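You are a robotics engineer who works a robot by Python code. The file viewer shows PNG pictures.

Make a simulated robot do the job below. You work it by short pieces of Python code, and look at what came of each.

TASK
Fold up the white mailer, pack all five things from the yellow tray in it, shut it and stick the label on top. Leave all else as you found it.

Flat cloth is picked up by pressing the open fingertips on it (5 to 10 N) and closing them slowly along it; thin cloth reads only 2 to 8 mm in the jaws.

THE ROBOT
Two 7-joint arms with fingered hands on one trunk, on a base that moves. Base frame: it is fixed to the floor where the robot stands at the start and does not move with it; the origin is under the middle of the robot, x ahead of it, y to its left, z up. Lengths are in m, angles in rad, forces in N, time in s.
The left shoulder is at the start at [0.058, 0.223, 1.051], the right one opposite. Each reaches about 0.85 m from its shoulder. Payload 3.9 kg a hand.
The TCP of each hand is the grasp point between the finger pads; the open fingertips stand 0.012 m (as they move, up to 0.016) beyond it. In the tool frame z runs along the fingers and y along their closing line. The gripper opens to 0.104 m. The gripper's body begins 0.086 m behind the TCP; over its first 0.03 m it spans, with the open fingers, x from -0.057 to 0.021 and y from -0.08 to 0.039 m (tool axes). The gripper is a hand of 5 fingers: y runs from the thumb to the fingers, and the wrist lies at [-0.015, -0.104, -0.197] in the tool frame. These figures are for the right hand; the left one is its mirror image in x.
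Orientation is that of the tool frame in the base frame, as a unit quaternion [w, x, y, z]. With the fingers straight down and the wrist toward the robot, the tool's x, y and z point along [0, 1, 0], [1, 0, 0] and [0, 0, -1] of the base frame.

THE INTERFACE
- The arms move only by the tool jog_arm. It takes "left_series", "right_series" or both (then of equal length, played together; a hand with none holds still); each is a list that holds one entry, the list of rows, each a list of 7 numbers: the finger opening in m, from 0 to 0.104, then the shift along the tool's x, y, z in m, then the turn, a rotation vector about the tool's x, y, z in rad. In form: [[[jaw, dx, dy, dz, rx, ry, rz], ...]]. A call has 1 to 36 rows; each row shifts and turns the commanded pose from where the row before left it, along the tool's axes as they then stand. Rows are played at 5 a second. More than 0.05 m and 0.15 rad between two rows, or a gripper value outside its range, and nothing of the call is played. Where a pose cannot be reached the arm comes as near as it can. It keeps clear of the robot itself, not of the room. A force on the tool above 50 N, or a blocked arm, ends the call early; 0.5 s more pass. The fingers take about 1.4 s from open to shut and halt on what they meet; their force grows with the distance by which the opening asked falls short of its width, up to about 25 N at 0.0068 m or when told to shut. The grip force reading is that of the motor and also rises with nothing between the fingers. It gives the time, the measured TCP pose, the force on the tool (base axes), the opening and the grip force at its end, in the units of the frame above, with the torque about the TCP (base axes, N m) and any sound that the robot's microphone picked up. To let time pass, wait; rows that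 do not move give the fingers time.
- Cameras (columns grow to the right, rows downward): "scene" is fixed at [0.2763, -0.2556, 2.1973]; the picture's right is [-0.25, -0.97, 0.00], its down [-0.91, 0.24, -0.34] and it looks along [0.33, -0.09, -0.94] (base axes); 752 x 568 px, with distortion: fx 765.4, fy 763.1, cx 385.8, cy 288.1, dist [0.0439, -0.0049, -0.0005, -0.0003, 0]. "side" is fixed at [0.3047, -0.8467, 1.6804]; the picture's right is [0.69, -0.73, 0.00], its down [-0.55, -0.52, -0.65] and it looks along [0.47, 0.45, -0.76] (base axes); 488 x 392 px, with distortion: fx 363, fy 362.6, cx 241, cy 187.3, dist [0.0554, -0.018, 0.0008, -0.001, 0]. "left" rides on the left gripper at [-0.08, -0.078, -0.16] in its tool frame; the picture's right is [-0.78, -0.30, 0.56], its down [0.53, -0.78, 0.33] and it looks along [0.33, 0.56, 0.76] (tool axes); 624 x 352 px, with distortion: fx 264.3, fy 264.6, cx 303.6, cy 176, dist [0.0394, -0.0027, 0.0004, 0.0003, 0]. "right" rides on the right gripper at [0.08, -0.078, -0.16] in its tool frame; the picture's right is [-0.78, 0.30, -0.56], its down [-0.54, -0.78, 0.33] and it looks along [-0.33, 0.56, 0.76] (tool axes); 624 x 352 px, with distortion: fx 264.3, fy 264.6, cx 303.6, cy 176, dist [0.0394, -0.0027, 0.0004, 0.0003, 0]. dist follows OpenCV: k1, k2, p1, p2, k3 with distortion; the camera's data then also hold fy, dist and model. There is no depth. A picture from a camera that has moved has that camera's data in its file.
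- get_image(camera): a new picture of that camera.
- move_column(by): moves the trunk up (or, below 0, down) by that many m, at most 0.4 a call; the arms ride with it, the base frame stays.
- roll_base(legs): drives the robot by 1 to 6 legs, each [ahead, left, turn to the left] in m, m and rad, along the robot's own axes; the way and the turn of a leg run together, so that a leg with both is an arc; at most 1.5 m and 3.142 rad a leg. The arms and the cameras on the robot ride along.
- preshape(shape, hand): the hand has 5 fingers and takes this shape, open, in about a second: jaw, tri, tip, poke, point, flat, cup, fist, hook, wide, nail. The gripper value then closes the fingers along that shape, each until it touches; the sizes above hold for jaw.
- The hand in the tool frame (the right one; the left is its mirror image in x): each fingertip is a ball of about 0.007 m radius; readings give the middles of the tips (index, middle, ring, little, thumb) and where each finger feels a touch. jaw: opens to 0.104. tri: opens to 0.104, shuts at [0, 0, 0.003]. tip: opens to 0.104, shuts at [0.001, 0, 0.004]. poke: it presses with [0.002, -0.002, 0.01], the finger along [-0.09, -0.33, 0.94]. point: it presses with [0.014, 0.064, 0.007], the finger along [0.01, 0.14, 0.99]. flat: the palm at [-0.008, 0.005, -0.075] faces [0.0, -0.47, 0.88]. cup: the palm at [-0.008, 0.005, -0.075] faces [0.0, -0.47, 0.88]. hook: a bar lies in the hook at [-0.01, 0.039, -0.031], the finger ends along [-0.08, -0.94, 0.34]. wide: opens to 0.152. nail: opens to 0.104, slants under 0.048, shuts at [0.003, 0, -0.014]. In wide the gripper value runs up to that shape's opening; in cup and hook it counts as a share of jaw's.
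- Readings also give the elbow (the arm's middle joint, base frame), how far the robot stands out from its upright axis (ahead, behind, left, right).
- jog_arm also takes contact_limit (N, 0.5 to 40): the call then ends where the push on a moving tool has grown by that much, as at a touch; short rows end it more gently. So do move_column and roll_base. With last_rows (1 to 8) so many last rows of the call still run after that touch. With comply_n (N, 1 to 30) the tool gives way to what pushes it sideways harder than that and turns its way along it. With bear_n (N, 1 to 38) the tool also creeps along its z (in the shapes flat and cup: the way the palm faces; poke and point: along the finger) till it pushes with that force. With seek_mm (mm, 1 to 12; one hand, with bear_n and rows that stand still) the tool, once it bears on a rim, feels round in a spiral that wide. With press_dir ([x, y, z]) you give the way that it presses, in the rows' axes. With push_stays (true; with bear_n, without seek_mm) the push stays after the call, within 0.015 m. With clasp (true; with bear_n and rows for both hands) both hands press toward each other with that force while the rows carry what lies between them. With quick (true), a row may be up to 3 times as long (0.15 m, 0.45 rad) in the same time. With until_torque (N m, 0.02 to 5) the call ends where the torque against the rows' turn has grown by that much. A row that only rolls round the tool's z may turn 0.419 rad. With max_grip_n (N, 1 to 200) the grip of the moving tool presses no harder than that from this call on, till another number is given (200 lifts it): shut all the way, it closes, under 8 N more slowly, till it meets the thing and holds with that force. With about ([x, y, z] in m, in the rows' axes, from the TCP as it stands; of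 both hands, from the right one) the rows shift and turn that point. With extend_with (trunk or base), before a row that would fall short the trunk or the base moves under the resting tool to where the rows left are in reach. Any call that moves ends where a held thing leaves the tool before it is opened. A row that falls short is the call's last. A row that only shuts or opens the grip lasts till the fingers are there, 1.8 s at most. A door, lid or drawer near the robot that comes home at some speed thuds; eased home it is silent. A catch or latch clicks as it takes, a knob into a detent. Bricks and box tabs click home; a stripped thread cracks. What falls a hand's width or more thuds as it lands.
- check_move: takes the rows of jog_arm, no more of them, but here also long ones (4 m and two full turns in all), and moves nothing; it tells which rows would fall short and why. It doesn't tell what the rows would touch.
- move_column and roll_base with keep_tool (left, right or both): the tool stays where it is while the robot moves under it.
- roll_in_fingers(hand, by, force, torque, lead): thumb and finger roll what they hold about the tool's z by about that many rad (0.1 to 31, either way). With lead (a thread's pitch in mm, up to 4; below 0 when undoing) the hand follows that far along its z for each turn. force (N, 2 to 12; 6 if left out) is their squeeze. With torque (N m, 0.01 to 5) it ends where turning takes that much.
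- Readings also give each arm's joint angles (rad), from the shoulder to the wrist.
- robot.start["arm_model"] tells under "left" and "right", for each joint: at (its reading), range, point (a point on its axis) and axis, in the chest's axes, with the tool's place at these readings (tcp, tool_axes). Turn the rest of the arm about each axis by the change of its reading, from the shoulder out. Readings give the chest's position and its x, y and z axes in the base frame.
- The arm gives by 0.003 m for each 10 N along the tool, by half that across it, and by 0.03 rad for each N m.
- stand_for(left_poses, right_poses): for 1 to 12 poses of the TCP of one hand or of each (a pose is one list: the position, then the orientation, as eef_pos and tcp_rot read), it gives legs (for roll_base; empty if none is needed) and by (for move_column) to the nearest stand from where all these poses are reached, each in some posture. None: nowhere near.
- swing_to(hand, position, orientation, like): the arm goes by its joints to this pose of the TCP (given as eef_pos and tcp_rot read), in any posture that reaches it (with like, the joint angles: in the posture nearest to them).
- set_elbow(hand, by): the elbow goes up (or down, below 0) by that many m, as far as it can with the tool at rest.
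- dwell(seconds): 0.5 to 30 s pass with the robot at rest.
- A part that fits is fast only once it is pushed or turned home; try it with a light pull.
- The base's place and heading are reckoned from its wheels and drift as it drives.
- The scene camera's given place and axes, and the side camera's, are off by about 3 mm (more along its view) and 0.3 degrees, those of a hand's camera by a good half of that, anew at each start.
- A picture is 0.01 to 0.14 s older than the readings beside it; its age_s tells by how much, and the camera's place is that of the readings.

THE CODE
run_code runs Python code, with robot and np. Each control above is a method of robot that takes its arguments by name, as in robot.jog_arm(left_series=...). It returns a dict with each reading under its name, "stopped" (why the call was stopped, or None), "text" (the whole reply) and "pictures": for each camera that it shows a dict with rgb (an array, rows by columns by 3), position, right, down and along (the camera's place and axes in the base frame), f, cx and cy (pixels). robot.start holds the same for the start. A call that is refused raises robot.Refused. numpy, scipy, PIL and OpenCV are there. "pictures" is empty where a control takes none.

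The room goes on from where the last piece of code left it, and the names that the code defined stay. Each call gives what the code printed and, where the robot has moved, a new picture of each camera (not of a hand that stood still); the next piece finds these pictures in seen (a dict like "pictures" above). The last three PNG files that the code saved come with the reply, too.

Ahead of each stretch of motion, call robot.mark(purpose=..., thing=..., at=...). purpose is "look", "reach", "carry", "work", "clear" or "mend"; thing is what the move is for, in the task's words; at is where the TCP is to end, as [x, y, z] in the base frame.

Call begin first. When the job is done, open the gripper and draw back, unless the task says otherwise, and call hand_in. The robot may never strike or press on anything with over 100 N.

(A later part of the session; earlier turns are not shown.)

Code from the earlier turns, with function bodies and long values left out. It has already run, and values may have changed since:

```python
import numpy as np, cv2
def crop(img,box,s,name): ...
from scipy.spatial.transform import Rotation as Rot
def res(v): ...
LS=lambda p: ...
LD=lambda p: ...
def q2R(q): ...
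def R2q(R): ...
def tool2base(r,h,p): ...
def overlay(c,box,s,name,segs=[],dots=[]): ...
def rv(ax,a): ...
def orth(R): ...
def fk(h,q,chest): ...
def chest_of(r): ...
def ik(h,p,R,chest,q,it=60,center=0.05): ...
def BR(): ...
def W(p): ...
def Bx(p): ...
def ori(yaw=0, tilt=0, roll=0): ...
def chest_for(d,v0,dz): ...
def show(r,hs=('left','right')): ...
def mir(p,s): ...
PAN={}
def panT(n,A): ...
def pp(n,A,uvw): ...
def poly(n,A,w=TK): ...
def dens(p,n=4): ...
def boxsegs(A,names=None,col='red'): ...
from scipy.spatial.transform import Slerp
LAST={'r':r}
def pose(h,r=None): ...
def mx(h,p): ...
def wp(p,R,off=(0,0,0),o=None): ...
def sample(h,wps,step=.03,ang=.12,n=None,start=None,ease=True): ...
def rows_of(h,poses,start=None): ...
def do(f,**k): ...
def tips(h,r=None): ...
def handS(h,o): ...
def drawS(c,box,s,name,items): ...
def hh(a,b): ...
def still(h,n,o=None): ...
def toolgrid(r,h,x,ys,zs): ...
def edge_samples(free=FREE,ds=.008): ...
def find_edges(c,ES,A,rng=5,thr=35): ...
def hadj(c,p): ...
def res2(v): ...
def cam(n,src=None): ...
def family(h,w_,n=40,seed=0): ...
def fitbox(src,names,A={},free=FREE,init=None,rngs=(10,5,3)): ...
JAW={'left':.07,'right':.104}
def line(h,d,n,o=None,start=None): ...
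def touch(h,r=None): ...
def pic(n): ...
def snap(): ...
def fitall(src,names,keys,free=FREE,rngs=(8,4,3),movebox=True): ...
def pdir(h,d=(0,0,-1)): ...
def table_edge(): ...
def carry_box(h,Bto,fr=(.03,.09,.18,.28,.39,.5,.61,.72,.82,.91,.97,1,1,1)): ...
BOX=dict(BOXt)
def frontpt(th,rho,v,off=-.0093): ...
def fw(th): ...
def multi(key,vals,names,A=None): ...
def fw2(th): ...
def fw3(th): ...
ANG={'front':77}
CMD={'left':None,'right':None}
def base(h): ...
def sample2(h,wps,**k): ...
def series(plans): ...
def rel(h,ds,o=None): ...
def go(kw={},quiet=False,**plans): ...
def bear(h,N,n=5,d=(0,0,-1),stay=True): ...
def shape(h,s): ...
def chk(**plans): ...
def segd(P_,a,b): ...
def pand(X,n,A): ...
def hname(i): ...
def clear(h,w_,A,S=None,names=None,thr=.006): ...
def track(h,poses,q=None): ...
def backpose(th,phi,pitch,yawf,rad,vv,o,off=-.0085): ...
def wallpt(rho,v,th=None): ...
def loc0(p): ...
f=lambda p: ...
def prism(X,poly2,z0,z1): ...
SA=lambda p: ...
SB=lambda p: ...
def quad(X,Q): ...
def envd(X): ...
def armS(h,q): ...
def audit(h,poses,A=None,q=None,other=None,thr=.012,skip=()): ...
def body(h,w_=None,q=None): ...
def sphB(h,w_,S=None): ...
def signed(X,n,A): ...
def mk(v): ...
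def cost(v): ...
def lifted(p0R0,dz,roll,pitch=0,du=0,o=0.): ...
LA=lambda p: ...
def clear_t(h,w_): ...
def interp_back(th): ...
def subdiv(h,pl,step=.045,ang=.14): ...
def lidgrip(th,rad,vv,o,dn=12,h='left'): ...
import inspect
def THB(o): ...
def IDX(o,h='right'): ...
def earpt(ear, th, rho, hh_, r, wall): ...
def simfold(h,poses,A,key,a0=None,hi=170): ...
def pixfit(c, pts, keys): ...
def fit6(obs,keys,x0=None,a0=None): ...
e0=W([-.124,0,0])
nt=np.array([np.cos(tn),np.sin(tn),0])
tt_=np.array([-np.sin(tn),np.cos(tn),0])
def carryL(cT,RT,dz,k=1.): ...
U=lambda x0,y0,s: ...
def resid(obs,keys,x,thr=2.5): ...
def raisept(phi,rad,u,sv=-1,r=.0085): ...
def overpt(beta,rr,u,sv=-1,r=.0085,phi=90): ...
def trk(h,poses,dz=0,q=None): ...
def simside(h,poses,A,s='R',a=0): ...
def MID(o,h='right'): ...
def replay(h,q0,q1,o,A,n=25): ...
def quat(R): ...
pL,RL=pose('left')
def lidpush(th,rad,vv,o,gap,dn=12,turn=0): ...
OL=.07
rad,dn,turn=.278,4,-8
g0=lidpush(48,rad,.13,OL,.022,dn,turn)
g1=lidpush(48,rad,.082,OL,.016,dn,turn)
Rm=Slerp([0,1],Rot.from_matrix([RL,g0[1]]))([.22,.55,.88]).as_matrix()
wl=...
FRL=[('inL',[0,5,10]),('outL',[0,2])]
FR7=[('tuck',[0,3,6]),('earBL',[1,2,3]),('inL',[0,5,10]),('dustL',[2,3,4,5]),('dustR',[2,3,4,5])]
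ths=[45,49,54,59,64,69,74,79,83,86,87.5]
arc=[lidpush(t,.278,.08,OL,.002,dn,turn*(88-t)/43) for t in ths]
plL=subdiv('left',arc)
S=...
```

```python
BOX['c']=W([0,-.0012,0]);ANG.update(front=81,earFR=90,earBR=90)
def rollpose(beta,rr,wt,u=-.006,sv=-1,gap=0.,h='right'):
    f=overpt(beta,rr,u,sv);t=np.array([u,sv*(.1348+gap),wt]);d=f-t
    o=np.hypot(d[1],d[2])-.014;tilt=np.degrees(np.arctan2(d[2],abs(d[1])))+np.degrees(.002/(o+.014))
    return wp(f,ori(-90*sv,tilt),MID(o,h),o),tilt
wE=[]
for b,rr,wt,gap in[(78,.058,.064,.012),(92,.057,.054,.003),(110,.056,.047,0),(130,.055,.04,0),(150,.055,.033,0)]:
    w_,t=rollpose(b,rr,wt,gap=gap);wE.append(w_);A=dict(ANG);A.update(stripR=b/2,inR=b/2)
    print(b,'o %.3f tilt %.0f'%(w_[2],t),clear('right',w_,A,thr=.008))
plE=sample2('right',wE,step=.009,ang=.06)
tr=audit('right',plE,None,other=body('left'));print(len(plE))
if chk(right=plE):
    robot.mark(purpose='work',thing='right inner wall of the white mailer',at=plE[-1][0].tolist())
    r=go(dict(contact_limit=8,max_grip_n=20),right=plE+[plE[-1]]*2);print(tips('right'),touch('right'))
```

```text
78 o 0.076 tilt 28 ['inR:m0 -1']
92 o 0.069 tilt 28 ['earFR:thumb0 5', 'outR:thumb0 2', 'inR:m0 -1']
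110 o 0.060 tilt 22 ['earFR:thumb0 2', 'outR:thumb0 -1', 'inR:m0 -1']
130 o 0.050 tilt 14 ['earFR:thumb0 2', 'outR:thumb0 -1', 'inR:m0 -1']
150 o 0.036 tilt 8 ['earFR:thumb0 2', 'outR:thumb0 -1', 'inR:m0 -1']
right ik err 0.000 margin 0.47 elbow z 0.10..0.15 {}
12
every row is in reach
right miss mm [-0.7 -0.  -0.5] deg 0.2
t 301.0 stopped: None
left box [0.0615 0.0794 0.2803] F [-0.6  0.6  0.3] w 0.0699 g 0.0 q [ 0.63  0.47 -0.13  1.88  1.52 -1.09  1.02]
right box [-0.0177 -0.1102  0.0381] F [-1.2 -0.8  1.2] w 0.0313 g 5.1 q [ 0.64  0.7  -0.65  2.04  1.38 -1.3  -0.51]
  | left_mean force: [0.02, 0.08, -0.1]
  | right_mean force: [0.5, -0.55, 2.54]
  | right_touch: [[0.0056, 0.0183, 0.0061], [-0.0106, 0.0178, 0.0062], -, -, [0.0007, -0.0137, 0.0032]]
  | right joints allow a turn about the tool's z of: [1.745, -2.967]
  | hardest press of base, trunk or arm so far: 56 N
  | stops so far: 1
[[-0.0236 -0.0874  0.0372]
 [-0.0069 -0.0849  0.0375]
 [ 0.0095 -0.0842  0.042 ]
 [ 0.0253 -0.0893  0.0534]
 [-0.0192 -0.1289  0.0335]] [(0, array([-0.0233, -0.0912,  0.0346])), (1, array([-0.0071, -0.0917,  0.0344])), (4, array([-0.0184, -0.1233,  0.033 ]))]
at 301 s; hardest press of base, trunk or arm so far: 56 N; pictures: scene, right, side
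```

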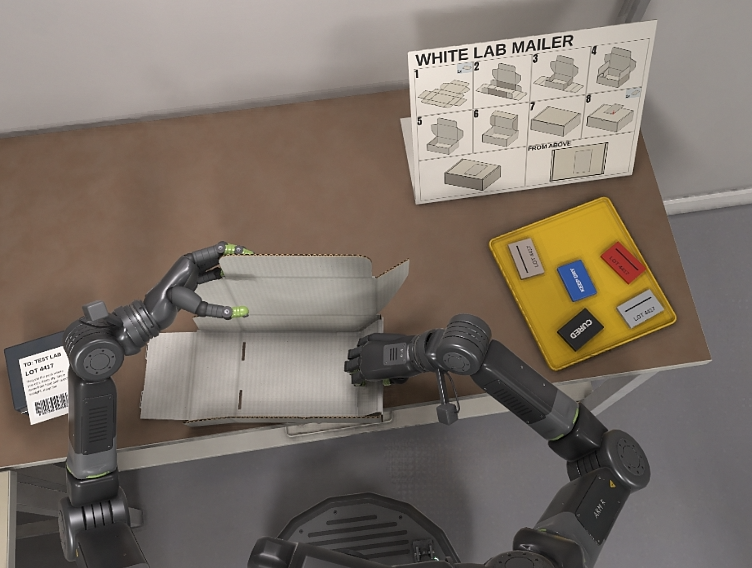

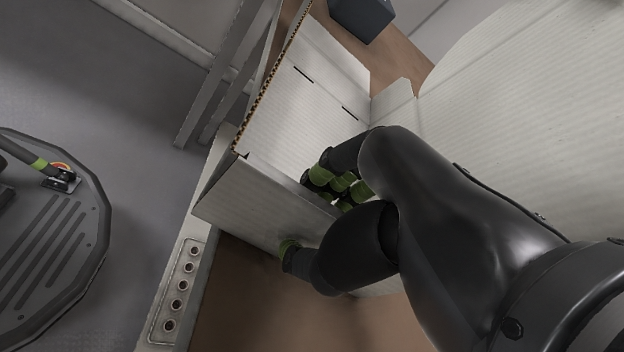

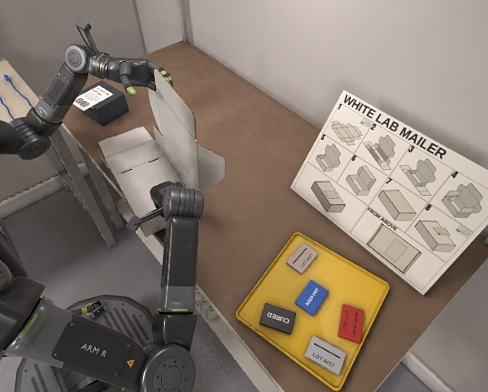

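```python
BOX['c']=W([0,.0035,0]);CMD['right']=None;JAW['right']=.036
wF=[wp([-.018,-.1348,.0325],ori(90,5),THB(.022),.022),wp([-.018,-.1348,.031],ori(90,1),THB(.010),.010)]
plF=sample2('right',wF,n=6)
plF+=[(plF[-1][0],plF[-1][1],.005),(plF[-1][0],plF[-1][1],.0)]+[(plF[-1][0],plF[-1][1],.0)]*3
r=go(dict(max_grip_n=20),right=plF);print(tips('right'),touch('right'))
S=snap();ANG.update(stripR=90,inR=90)
overlay(cam('right',S),(130,60,430,310),3.6,'c.png',boxsegs(ANG,['front','outR','stripR','inR']))
overlay(cam('left',S),(150,220,420,352),4,'b.png',boxsegs(ANG,['inR','base']))
```

```text
right miss mm [-0.2  2.3  3. ] deg 0.2
t 303.9 stopped: None
left box [0.0627 0.0775 0.2797] F [ 0.6 -0.1  0.7] w 0.0699 g 0.0 q [ 0.63  0.47 -0.13  1.88  1.52 -1.09  1.02]
right box [-0.0182 -0.1205  0.0362] F [0.3 1.2 3.2] w 0.0227 g 20.2 q [ 0.71  0.68 -0.71  2.04  1.33 -1.4  -0.44]
  | left_mean force: [0.21, -0.03, -0.22]
  | right_mean force: [-0.18, 1.73, 2.92]
  | right_touch: [[0.0061, 0.0136, 0.0038], [-0.0103, 0.0135, 0.0039], [-0.0284, 0.0132, 0.0008], -, [0.0008, -0.0102, 0.0016]]
  | right joints allow a turn about the tool's z of: [1.571, -2.967]
  | hardest press of base, trunk or arm so far: 56 N
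  | stops so far: 1
[[-0.0247 -0.1029  0.0342]
 [-0.0069 -0.1013  0.0333]
 [ 0.0097 -0.1023  0.0363]
 [ 0.0249 -0.1027  0.0489]
 [-0.0179 -0.1355  0.0338]] [(0, array([-0.0243, -0.1068,  0.0327])), (1, array([-0.0079, -0.1069,  0.0326])), (2, array([ 0.0102, -0.1072,  0.0357])), (4, array([-0.019 , -0.1307,  0.0344]))]
at 304 s; hardest press of base, trunk or arm so far: 56 N; pictures: scene, right, side, c.png, b.png
```

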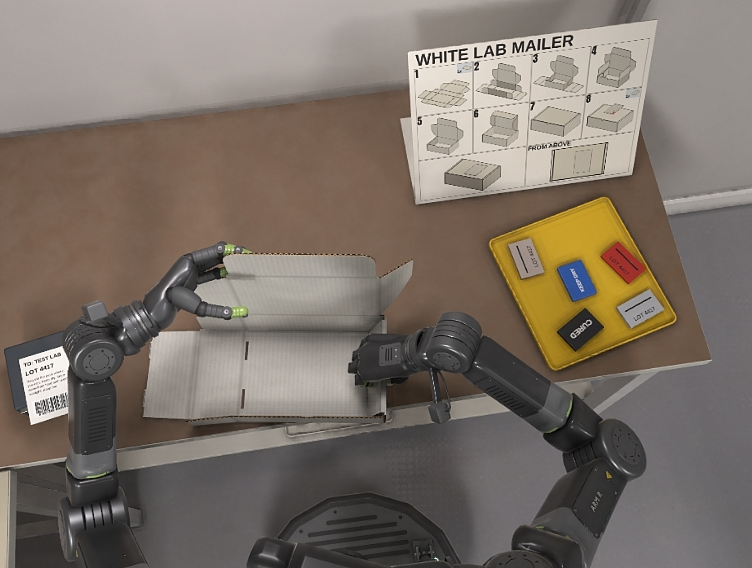

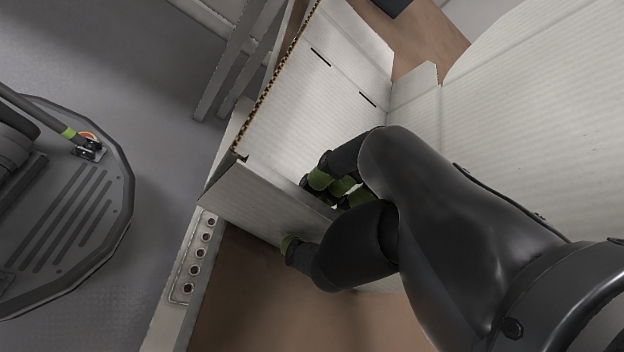

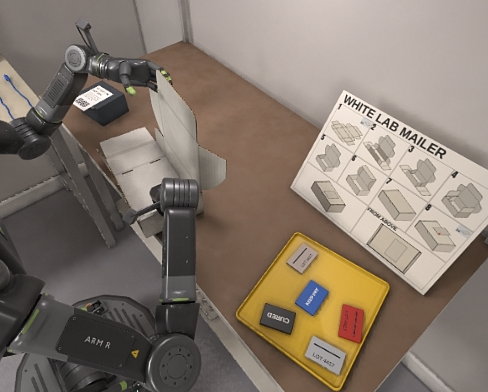

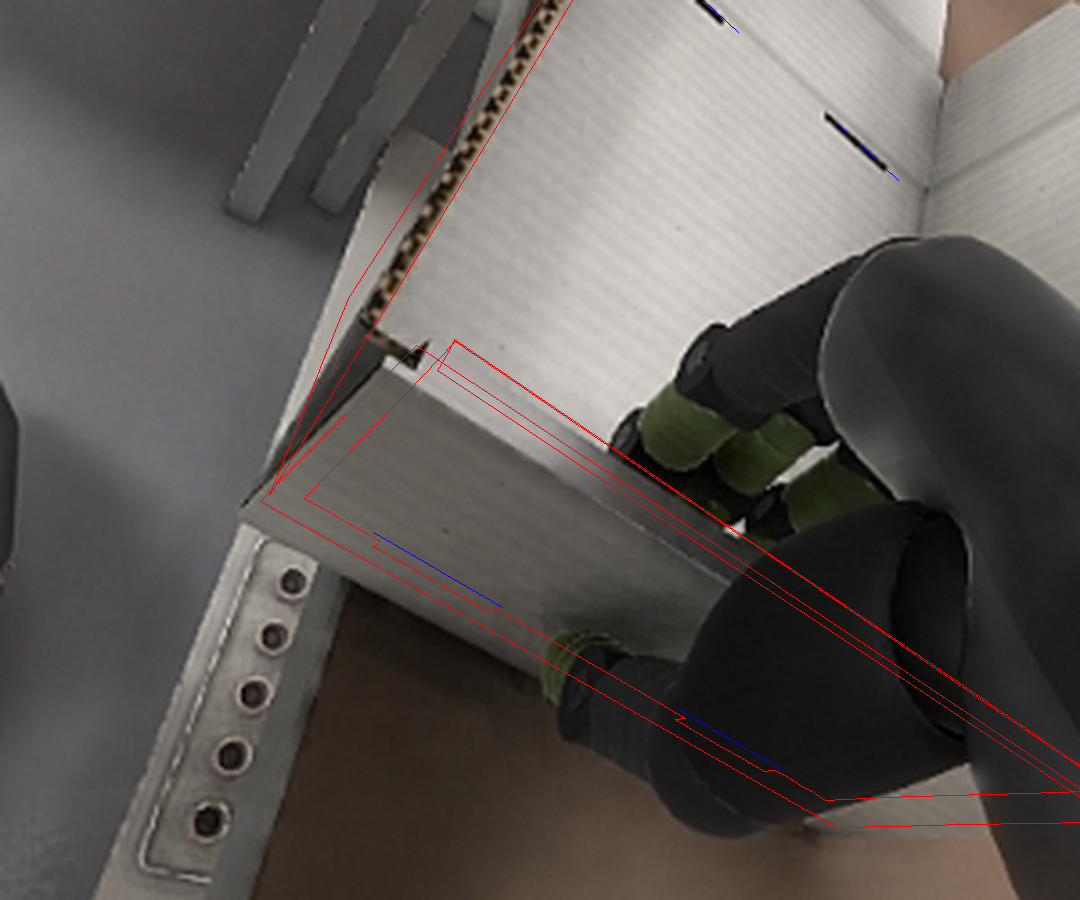

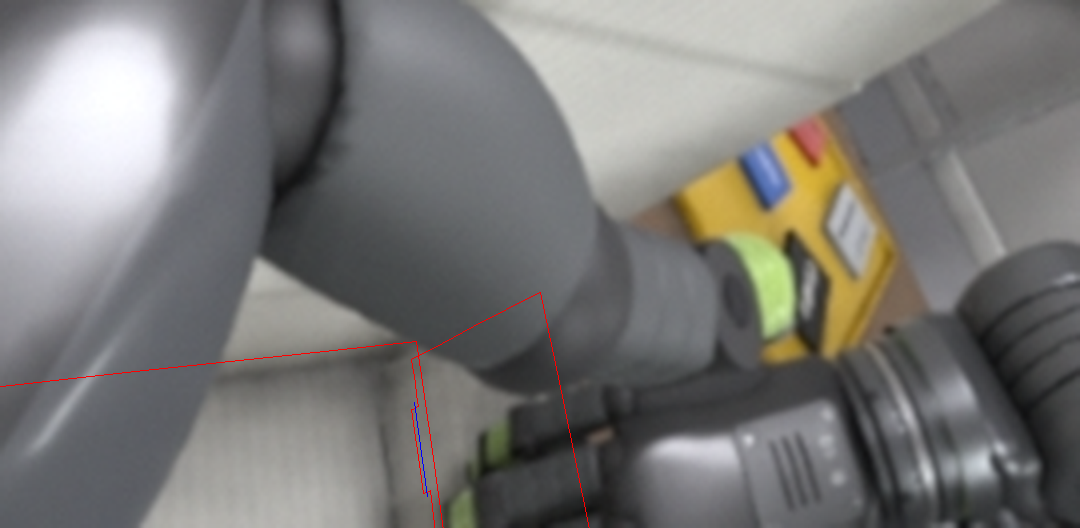

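```python
print(LAST['r']['right_wrist_torque'],np.array(LAST['r']['right_wrist_torque'])@BR())
p,R=base('right')
pl_=[(p+BR()@[0,-.0006*i,.0005*i],BR()@rv([1,0,0],np.radians(2.2*i))@BR().T@R,0.) for i in range(1,7)]
print('tilt now',np.degrees(np.arcsin(pl_[-1][1][2,1])))
r=go(dict(max_grip_n=25),right=pl_+[pl_[-1]]*3);print(tips('right'),touch('right'),np.array(r['right_wrist_torque'])@BR())
```

```text
[0.14, -0.01, 0.02] [0.1372 0.0295 0.02  ]
tilt now 14.200000000000001
right miss mm [-2.9 -1.8  2.1] deg 0.3
t 306.9 stopped: None
left box [0.0628 0.077  0.2799] F [0.3 0.1 1.2] w 0.0699 g 0.0 q [ 0.63  0.47 -0.13  1.88  1.52 -1.09  1.02]
right box [-0.0209 -0.1283  0.0383] F [-1.1  0.4 -0.7] w 0.0121 g 25.2 q [ 0.55  0.76 -0.57  2.04  1.48 -1.21 -0.62]
  | left_mean force: [0.53, -0.16, 0.76]
  | left_touch: [-, -, -, [0.0518, 0.0286, -0.0442], -]
  | right_mean force: [-0.82, -0.08, 0.09]
  | right_touch: [[0.0057, 0.0075, 0.002], [-0.0112, 0.008, 0.0005], [-0.0272, 0.0077, -0.0025], [-0.0423, 0.0094, -0.0138], [-0.0001, -0.0018, 0.0013]]
  | right joints allow a turn about the tool's z of: [1.745, -2.967]
  | hardest press of base, trunk or arm so far: 56 N
  | stops so far: 1
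[[-0.0265 -0.1161  0.0378]
 [-0.01   -0.1143  0.0398]
 [ 0.0059 -0.1166  0.0422]
 [ 0.0214 -0.1175  0.0539]
 [-0.0206 -0.1348  0.0361]] [(0, array([-0.0267, -0.1205,  0.0382])), (1, array([-0.0098, -0.1204,  0.0397])), (2, array([ 0.0062, -0.1213,  0.0426])), (3, array([ 0.0213, -0.1224,  0.054 ])), (4, array([-0.0208, -0.1297,  0.0366]))] [-0.1664  0.0349  0.12  ]
at 307 s; hardest press of base, trunk or arm so far: 56 N; pictures: scene, right, side
```

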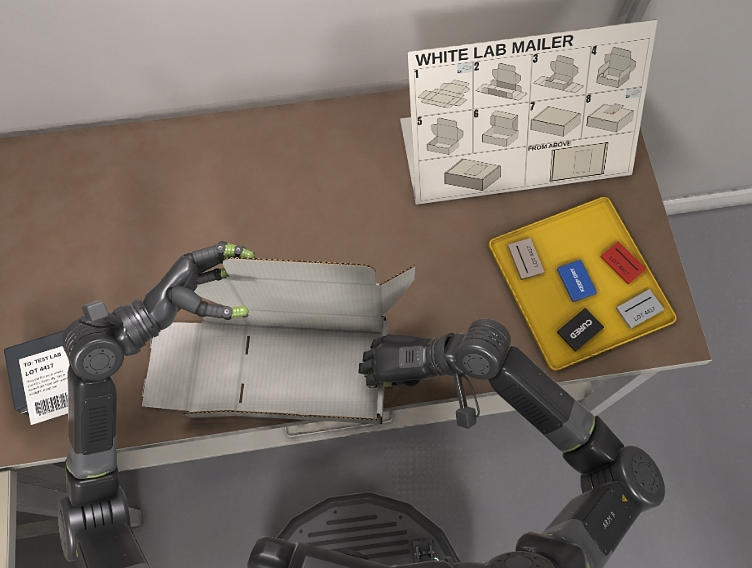

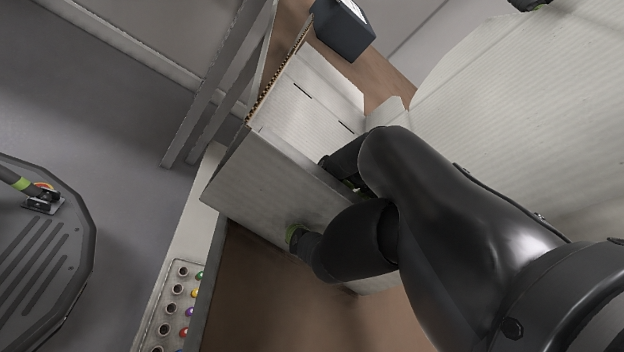

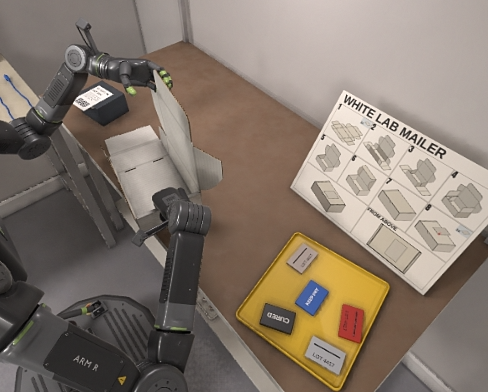

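```python
p,R=base('right')
pl_=[(p+BR()@[0,.0007*i,-.0008*i],BR()@rv([1,0,0],-np.radians(2.4*i))@BR().T@R,0.) for i in range(1,8)]
r=go(dict(max_grip_n=25),right=pl_+[pl_[-1]]*3);print(tips('right'),touch('right'),np.array(r['right_wrist_torque'])@BR())
print([l for l in r['text'].split('\n') if 'sound' in l or 'click' in l or 'heard' in l])
```

```text
right miss mm [2.1 1.3 2.9] deg 0.5
t 309.3 stopped: None
left box [0.0624 0.0771 0.2799] F [ 0.2  1.  -0.4] w 0.0699 g 0.1 q [ 0.63  0.47 -0.13  1.88  1.52 -1.09  1.02]
right box [-0.0188 -0.122   0.0356] F [-1.5 -1.5  4.4] w 0.0103 g 25.0 q [ 0.76  0.66 -0.75  2.04  1.29 -1.45 -0.4 ]
  | left_mean force: [0.39, -0.37, -0.2]
  | right_mean force: [-1.76, -1.22, 4.6]
  | right_touch: [[0.0067, 0.0054, 0.0024], [-0.011, 0.0049, 0.0019], [-0.0274, 0.0058, -0.001], -, [-0.0003, -0.0046, 0.0012]]
  | right joints allow a turn about the tool's z of: [1.571, -2.967]
  | hardest press of base, trunk or arm so far: 56 N
  | stops so far: 1
[[-0.0261 -0.1118  0.0318]
 [-0.0078 -0.1111  0.0336]
 [ 0.0074 -0.1117  0.036 ]
 [ 0.0234 -0.1117  0.0482]
 [-0.0193 -0.1321  0.0346]] [(0, array([-0.0255, -0.1167,  0.033 ])), (1, array([-0.0078, -0.1172,  0.0335])), (2, array([ 0.0086, -0.1162,  0.0364])), (4, array([-0.0185, -0.1267,  0.0346]))] [0.0232 0.0276 0.02  ]
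[]
at 309 s; hardest press of base, trunk or arm so far: 56 N; pictures: scene, right, side
```

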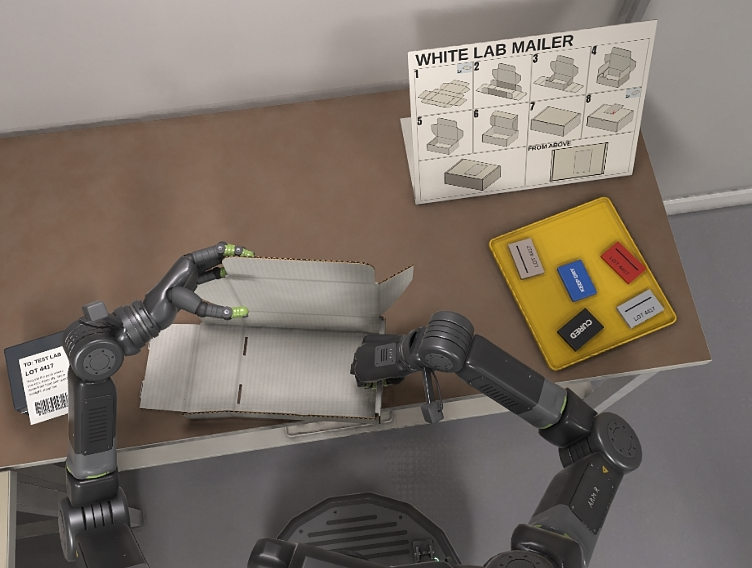

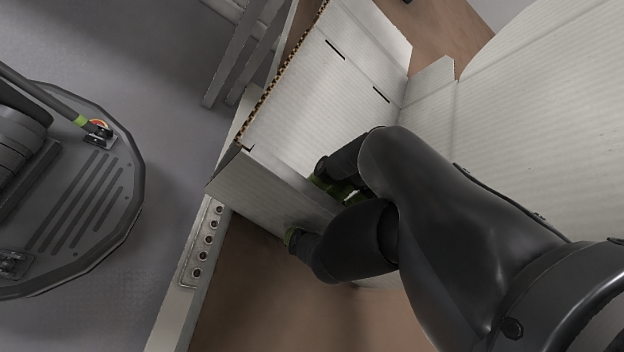

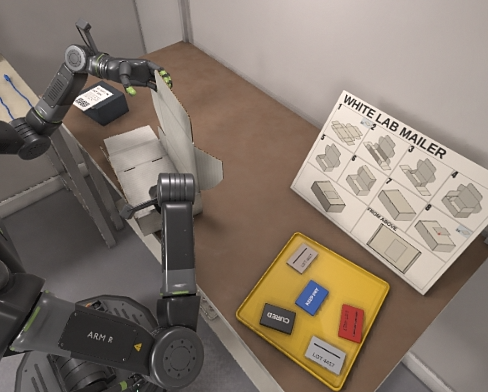

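```python
print(r['text']);print(r.keys())
S=snap()
crop(S['right']['rgb'],(170,90,400,300),4.5,'c.png')
crop(S['left']['rgb'],(170,250,350,352),6,'b.png')
crop(S['scene']['rgb'],(300,280,440,440),6,'a.png')
```

```text
clock: 309.3
left_eef_pos: [0.7028, -0.1636, 1.1598]
left_tcp_rot: [0.395, 0.576, 0.449, -0.558]
left_contact_force: [0.5, 0.9, -0.4]
left_mean force: [0.39, -0.37, -0.2]
left_wrist_torque: [0.02, -0.02, -0.02]
left_gripper_width: 0.0699
left_gripper_force: 0.1
left_shape: jaw
left_fingertips: [[-0.0056, 0.0418, 0.0045], [0.0105, 0.0436, 0.0041], [0.0273, 0.0432, 0.0], [0.0426, 0.0435, -0.013], [-0.0003, -0.043, 0.0033]]
left_joint angles: [0.627, 0.469, -0.126, 1.885, 1.524, -1.086, 1.018]
left_elbow: [0.4552, 0.1515, 0.9573]
right_eef_pos: [0.5692, -0.3321, 0.9155]
right_tcp_rot: [-0.002, 0.141, 0.99, -0.021]
right_contact_force: [-1.9, -1.0, 4.4]
right_mean force: [-1.76, -1.22, 4.6]
right_wrist_torque: [0.03, 0.02, 0.02]
right_gripper_width: 0.0103
right_gripper_force: 25.0
right_shape: jaw
right_fingertips: [[0.0073, 0.0104, 0.0034], [-0.011, 0.011, 0.0016], [-0.0262, 0.0103, -0.0008], [-0.0422, 0.0098, -0.0129], [0.0005, -0.01, 0.0014]]
right_touch: [[0.0067, 0.0054, 0.0024], [-0.011, 0.0049, 0.0019], [-0.0274, 0.0058, -0.001], -, [-0.0003, -0.0046, 0.0012]]
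right_joint angles: [0.756, 0.66, -0.75, 2.035, 1.293, -1.447, -0.396]
right_elbow: [0.3582, -0.6261, 1.0005]
right joints allow a turn about the tool's z of: [1.571, -2.967]
trunk travel left (down, up): [-0.305, 0.086]
robot x, y, heading: [0.2104, -0.1907, -0.136]
stands out: [0.562, 0.365, 0.439, 0.491]
chest position: [0.1878, -0.185, 1.1913]
chest axes: [[0.9906, -0.1335, -0.029], [0.1335, 0.991, 0.0001], [0.0288, -0.0039, 0.9996]]
hardest press of base, trunk or arm so far: 56 N
stops so far: 1
dict_keys(['stopped', 'text', 'clock', 'left_eef_pos', 'left_tcp_rot', 'left_contact_force', 'left_mean force', 'left_wrist_torque', 'left_gripper_width', 'left_gripper_force', 'left_shape', 'left_fingertips', 'left_joint angles', 'left_elbow', 'right_eef_pos', 'right_tcp_rot', 'right_contact_force', 'right_mean force', 'right_wrist_torque', 'right_gripper_width', 'right_gripper_force', 'right_shape', 'right_fingertips', 'right_touch', 'right_joint angles', 'right_elbow', "right joints allow a turn about the tool's z of", 'trunk travel left (down, up)', 'robot x, y, heading', 'stands out', 'chest position', 'chest axes', 'hardest press of base, trunk or arm so far', 'stops so far', 'pictures'])
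at 309 s; hardest press of base, trunk or arm so far: 56 N; pictures: c.png, b.png, a.png
```

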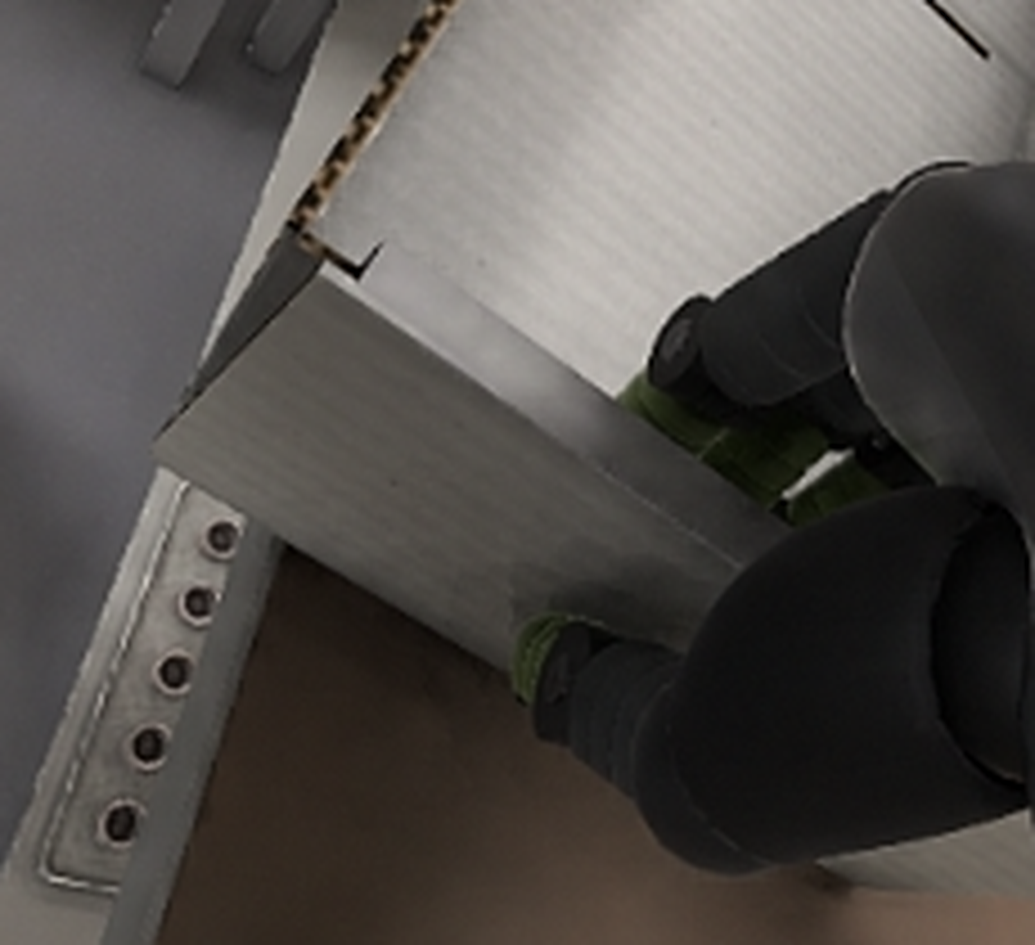

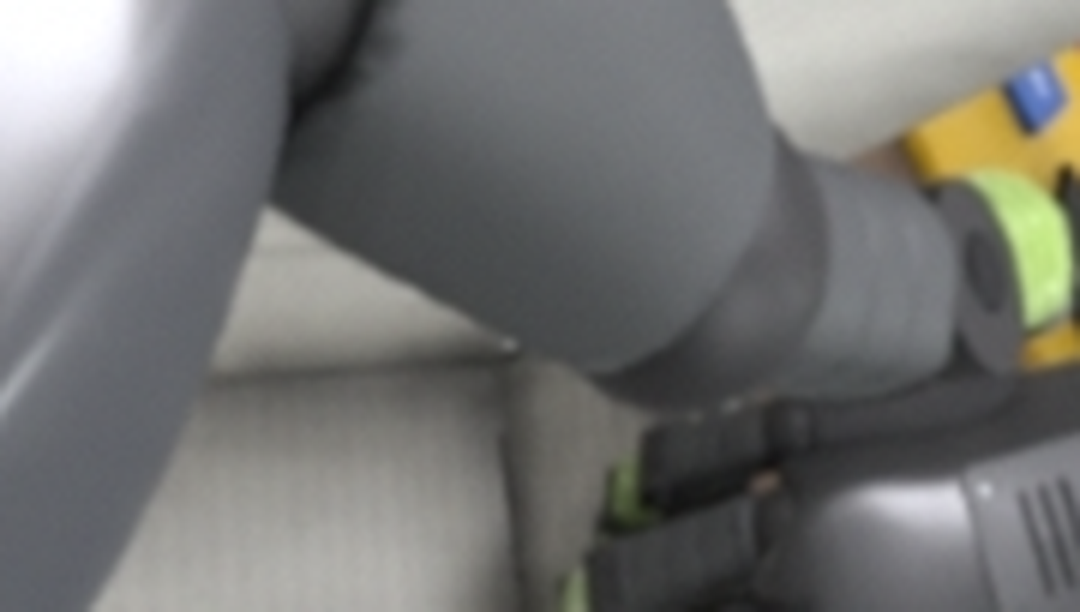

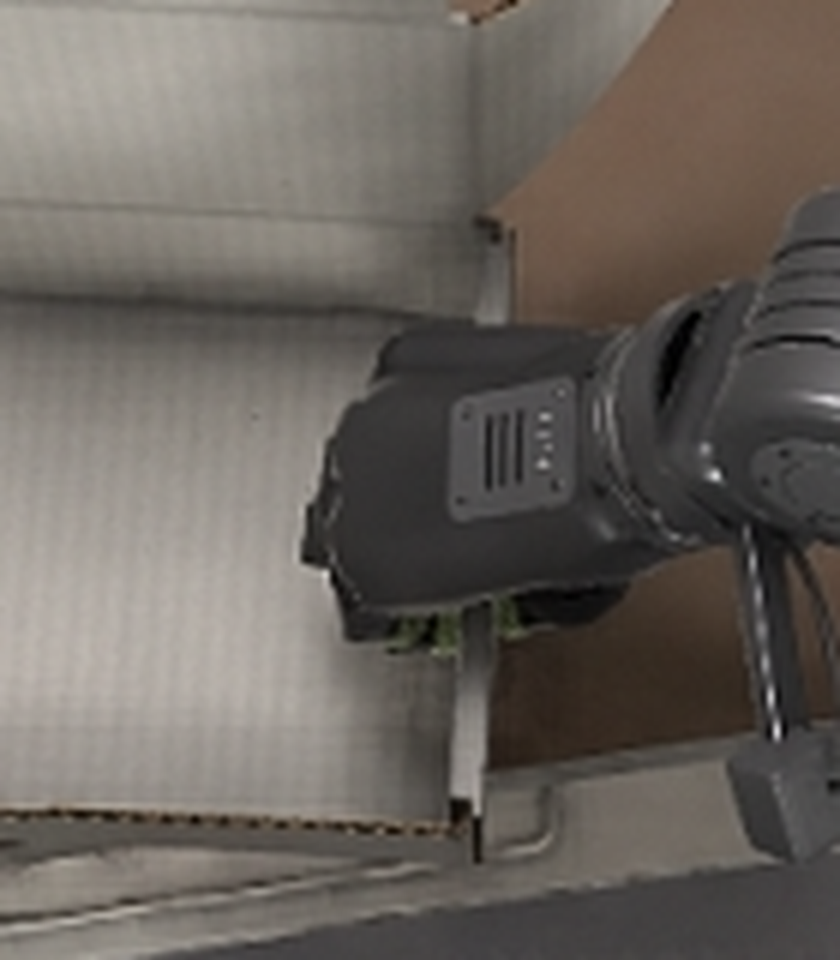

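```python
def sound(r): return [l for l in r['text'].split('\n') if any(k in l.lower() for k in('sound','click','heard','micro'))]
r=do('jog_arm',right_series=[still('right',10,0.)],max_grip_n=14,bear_n=20,press_dir=pdir('right',(0,0,-1)));CMD['right']=None
show(r);print(tips('right'),touch('right'),sound(r))
```

```text
t 311.8 stopped: None
left box [0.0612 0.0762 0.2804] F [0.3 0.1 0.1] w 0.0699 g 0.0 q [ 0.63  0.47 -0.13  1.88  1.52 -1.09  1.02]
right box [-0.0196 -0.1203  0.0239] F [-1.3 -2.1 13.1] w 0.0102 g 13.7 q [ 0.73  0.66 -0.76  2.02  1.27 -1.42 -0.42]
  | left_mean force: [0.37, 0.12, 0.03]
  | left_touch: [-, -, -, [0.0458, 0.03, -0.0344], -]
  | right_mean force: [-1.63, -1.22, 13.64]
  | right_touch: [[0.0065, 0.005, 0.0034], [-0.0102, 0.0051, 0.0023], [-0.0268, 0.0046, -0.001], -, [-0.001, -0.0034, 0.0016]]
  | right joints allow a turn about the tool's z of: [1.571, -2.967]
  | heard: click, click
  | hardest press of base, trunk or arm so far: 56 N
  | stops so far: 1
[[-0.0253 -0.1106  0.0201]
 [-0.0092 -0.1098  0.0214]
 [ 0.0066 -0.11    0.0245]
 [ 0.0225 -0.11    0.0367]
 [-0.019  -0.1289  0.0219]] [(0, array([-0.0261, -0.1154,  0.0203])), (1, array([-0.0094, -0.1153,  0.0215])), (2, array([ 0.0072, -0.1157,  0.0249])), (4, array([-0.0186, -0.1237,  0.0224]))] ['heard: click, click']
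at 312 s; hardest press of base, trunk or arm so far: 56 N; pictures: scene, right, side
```

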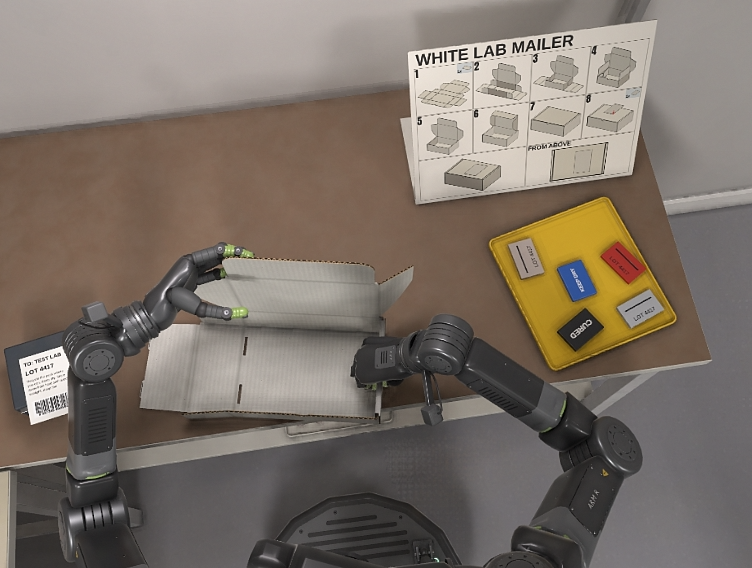

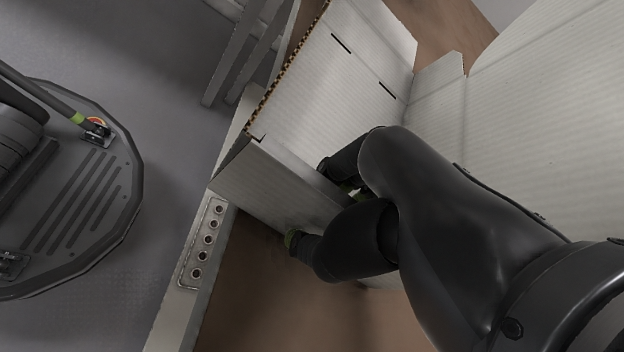

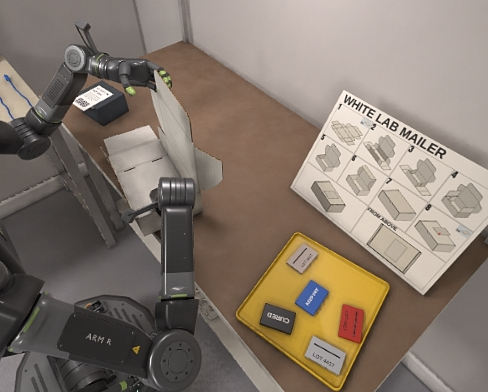

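```python
S=snap()
ANG.update(front=85,back=87,stripR=90,inR=90,outR=90)
fitbox(S,['scene','side'],ANG,free=FRL,rngs=(8,5,3))
fitall(S,['scene','side'],['back','lid','tuck','dustL','dustR'],free=FR7,rngs=(6,4,3),movebox=False)
overlay(cam('scene',S),(130,230,460,450),3.4,'a.png',boxsegs(ANG,list(PAN)))
print('edge dist',(BOX['c']-e0)@nt,(BOX['c']-e0)@tt_,np.degrees(BOX['yaw']),tips('right'))
cT=e0+.081*nt-.025*tt_;yT=np.radians(4.4)
print(cT,Bx(cT))
```

```text
fit [ 0.6213 -0.219  -0.3063] [10, 16] med 0.02791231982770891 vs start [-0.0892 -0.0232 -0.001 ] -10.549029762800387
fit [ 0.6213 -0.219  -0.3063] {'back': np.float64(88.6), 'lid': np.float64(1.0), 'tuck': np.float64(-1.7), 'dustL': np.float64(0.3), 'dustR': np.float64(-40.4)} [43, 79] med 0.07 vs start [-0.0892 -0.0232 -0.001 ] -10.5
edge dist 0.08245747244843826 0.010740566441613732 -17.548007584613472 [[-0.0223 -0.1123  0.0201]
 [-0.0063 -0.1111  0.0214]
 [ 0.0095 -0.1109  0.0245]
 [ 0.0254 -0.1106  0.0367]
 [-0.0157 -0.1304  0.0219]]
[ 0.6161 -0.2544  0.8799] [ 0.0057 -0.0353  0.    ]
at 312 s; hardest press of base, trunk or arm so far: 56 N; pictures: a.png
```

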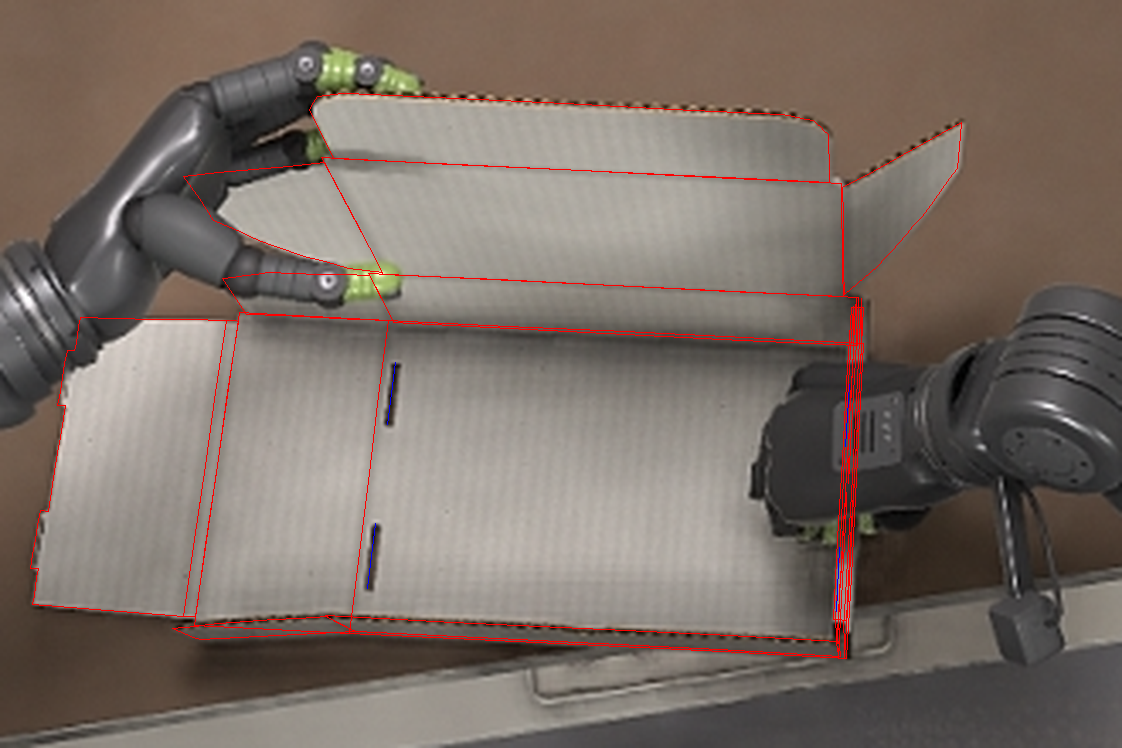

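```python
CMD['left']=None;CMD['right']=None
pL,RL=pose('left')
plL=sample2('left',[(pL+BR()@[.018,.012,.004],RL,.07),(pL+BR()@[.026,.06,.008],RL,.07),(pL+BR()@[.02,.13,.004],RL,.07)],step=.03)
plR=rel('right',[(0,0,.002),(0,0,.0035),(0,0,.004)],0.)
audit('left',plL,ANG,other=body('right'))
if chk(left=plL,right=plR):
    robot.mark(purpose='clear',thing='lid of the white mailer',at=plL[-1][0].tolist())
    r=go(dict(max_grip_n=25),left=plL+[plL[-1]]*1,right=plR);print(touch('right'),np.array(r['right_wrist_torque'])@BR())
```

```text
left ik err 0.000 margin 0.68 elbow z 0.09..0.12 {'dustL': '12mm row0 l5'}
every row is in reach
left miss mm [3.1 1.3 0.8] deg 0.2
right miss mm [-0.4 -0.5 -0. ] deg 0.3
t 313.8 stopped: None
left box [0.0829 0.2078 0.2852] F [0.4 1.  0.2] w 0.0699 g 0.0 q [ 0.73  0.58  0.02  1.52  1.78 -1.29  0.73]
right box [-0.0167 -0.1222  0.0238] F [-1.6 -2.   6.1] w 0.0081 g 24.8 q [ 0.73  0.66 -0.76  2.03  1.28 -1.42 -0.42]
  | right_touch: [[0.0046, 0.0061, 0.003], [-0.0103, 0.0047, 0.0035], [-0.0269, 0.0053, -0.0011], -, [-0.0011, -0.0042, 0.0016]]
  | left joints allow a turn about the tool's z of: [1.745, -1.745]
  | right joints allow a turn about the tool's z of: [1.571, -2.967]
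  | hardest press of base, trunk or arm so far: 56 N
  | stops so far: 1
[(0, array([-0.0214, -0.1163,  0.0205])), (1, array([-0.0064, -0.1174,  0.0201])), (2, array([ 0.0101, -0.1162,  0.0248])), (4, array([-0.0154, -0.1264,  0.0224]))] [0.   0.   0.02]
at 314 s; hardest press of base, trunk or arm so far: 56 N; pictures: scene, left, side
```

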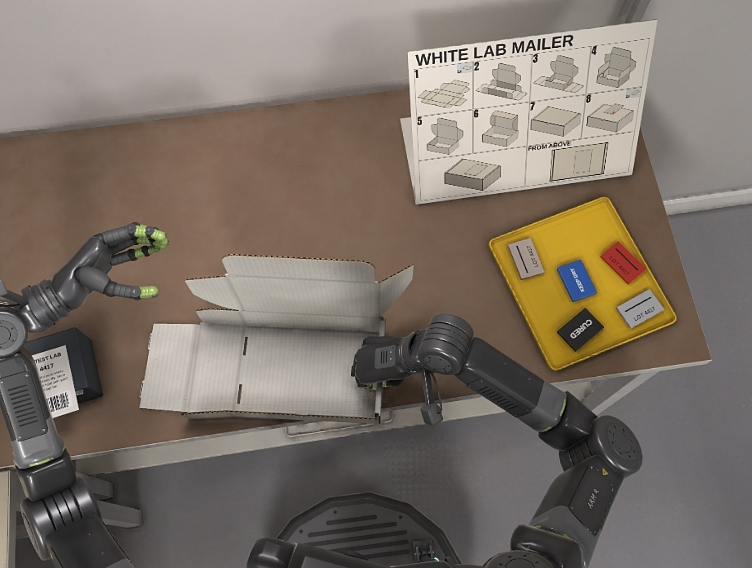

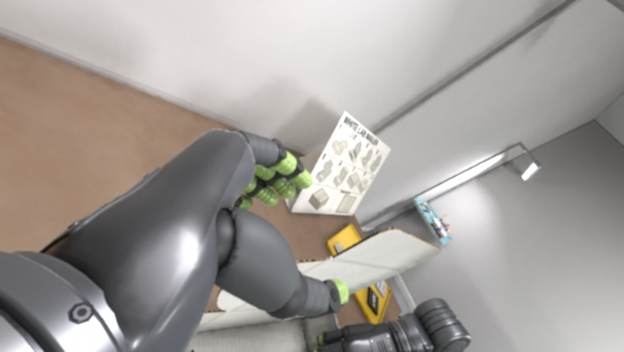

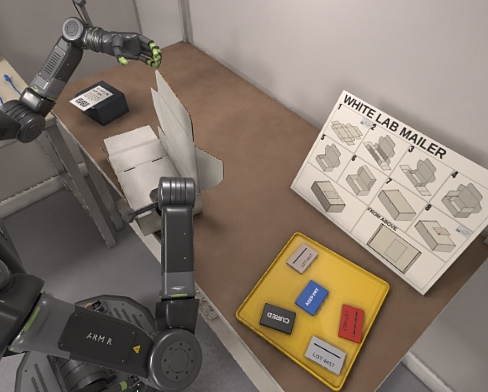

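```python
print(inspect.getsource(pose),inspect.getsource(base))
pR,RR=base('right');c0=BOX['c'].copy();y0=BOX['yaw']
def moved(p,R,a,dz,extra=0):
    Q=rv([0,0,1],a*(yT-y0+extra));return (c0+a*(cT-c0)+Q@(p-c0)+[0,0,dz],Q@R,0.)
al=np.cumsum([.3,.7,1,1,1,1,1,1,1,.7,.3]);al/=al[-1]
plR=[(pR+[0,0,.002],RR,0.)]+[moved(pR,RR,a,.003,np.radians(1.)) for a in al]
audit('right',plR,None,other=body('left'))
if chk(right=plR):
    robot.mark(purpose='carry',thing='white mailer, turned to free its left side wall',at=plR[-1][0].tolist())
    r=go(right=plR+[plR[-1]]*2)
    BOX['c']=cT.copy();BOX['yaw']=yT
    S=snap();fitbox(S,['scene','side'],ANG,free=FRL,rngs=(10,6,3))
    fitall(S,['scene','side'],['back','lid','tuck','dustL','dustR'],free=FR7,rngs=(6,4,3),movebox=False)
    overlay(cam('scene',S),(130,230,480,470),3.2,'a.png',boxsegs(ANG,list(PAN)))
    print('edge dist',(BOX['c']-e0)@nt,(BOX['c']-e0)@tt_,np.degrees(BOX['yaw']),tips('right'))
```

```text
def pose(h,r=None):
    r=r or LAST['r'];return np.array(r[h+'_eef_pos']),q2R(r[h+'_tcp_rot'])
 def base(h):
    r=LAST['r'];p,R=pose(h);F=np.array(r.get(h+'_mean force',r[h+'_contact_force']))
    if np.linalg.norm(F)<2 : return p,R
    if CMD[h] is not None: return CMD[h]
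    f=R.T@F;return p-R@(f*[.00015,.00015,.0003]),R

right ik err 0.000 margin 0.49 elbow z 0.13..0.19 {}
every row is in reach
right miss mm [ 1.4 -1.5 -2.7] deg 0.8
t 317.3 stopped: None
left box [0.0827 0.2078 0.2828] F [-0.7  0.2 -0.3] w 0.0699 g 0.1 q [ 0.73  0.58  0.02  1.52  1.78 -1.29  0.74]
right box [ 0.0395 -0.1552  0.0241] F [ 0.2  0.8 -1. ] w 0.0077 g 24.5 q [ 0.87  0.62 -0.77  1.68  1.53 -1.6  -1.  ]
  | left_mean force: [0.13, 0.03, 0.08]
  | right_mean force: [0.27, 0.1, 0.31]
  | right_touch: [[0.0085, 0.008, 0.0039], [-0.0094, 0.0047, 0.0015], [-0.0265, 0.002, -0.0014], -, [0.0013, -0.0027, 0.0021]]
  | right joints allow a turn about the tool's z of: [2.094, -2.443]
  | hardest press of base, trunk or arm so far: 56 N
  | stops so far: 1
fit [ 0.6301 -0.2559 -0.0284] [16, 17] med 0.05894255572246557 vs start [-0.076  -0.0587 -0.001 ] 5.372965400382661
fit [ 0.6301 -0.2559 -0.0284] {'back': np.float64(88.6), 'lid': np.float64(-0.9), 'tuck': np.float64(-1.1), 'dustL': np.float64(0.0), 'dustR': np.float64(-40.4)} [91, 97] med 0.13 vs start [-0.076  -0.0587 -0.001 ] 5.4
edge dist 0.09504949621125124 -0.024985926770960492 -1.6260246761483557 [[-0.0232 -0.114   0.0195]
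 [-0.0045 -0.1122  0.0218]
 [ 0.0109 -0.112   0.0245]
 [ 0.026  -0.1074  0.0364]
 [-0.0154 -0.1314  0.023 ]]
at 317 s; hardest press of base, trunk or arm so far: 56 N; pictures: scene, right, side, a.png
```

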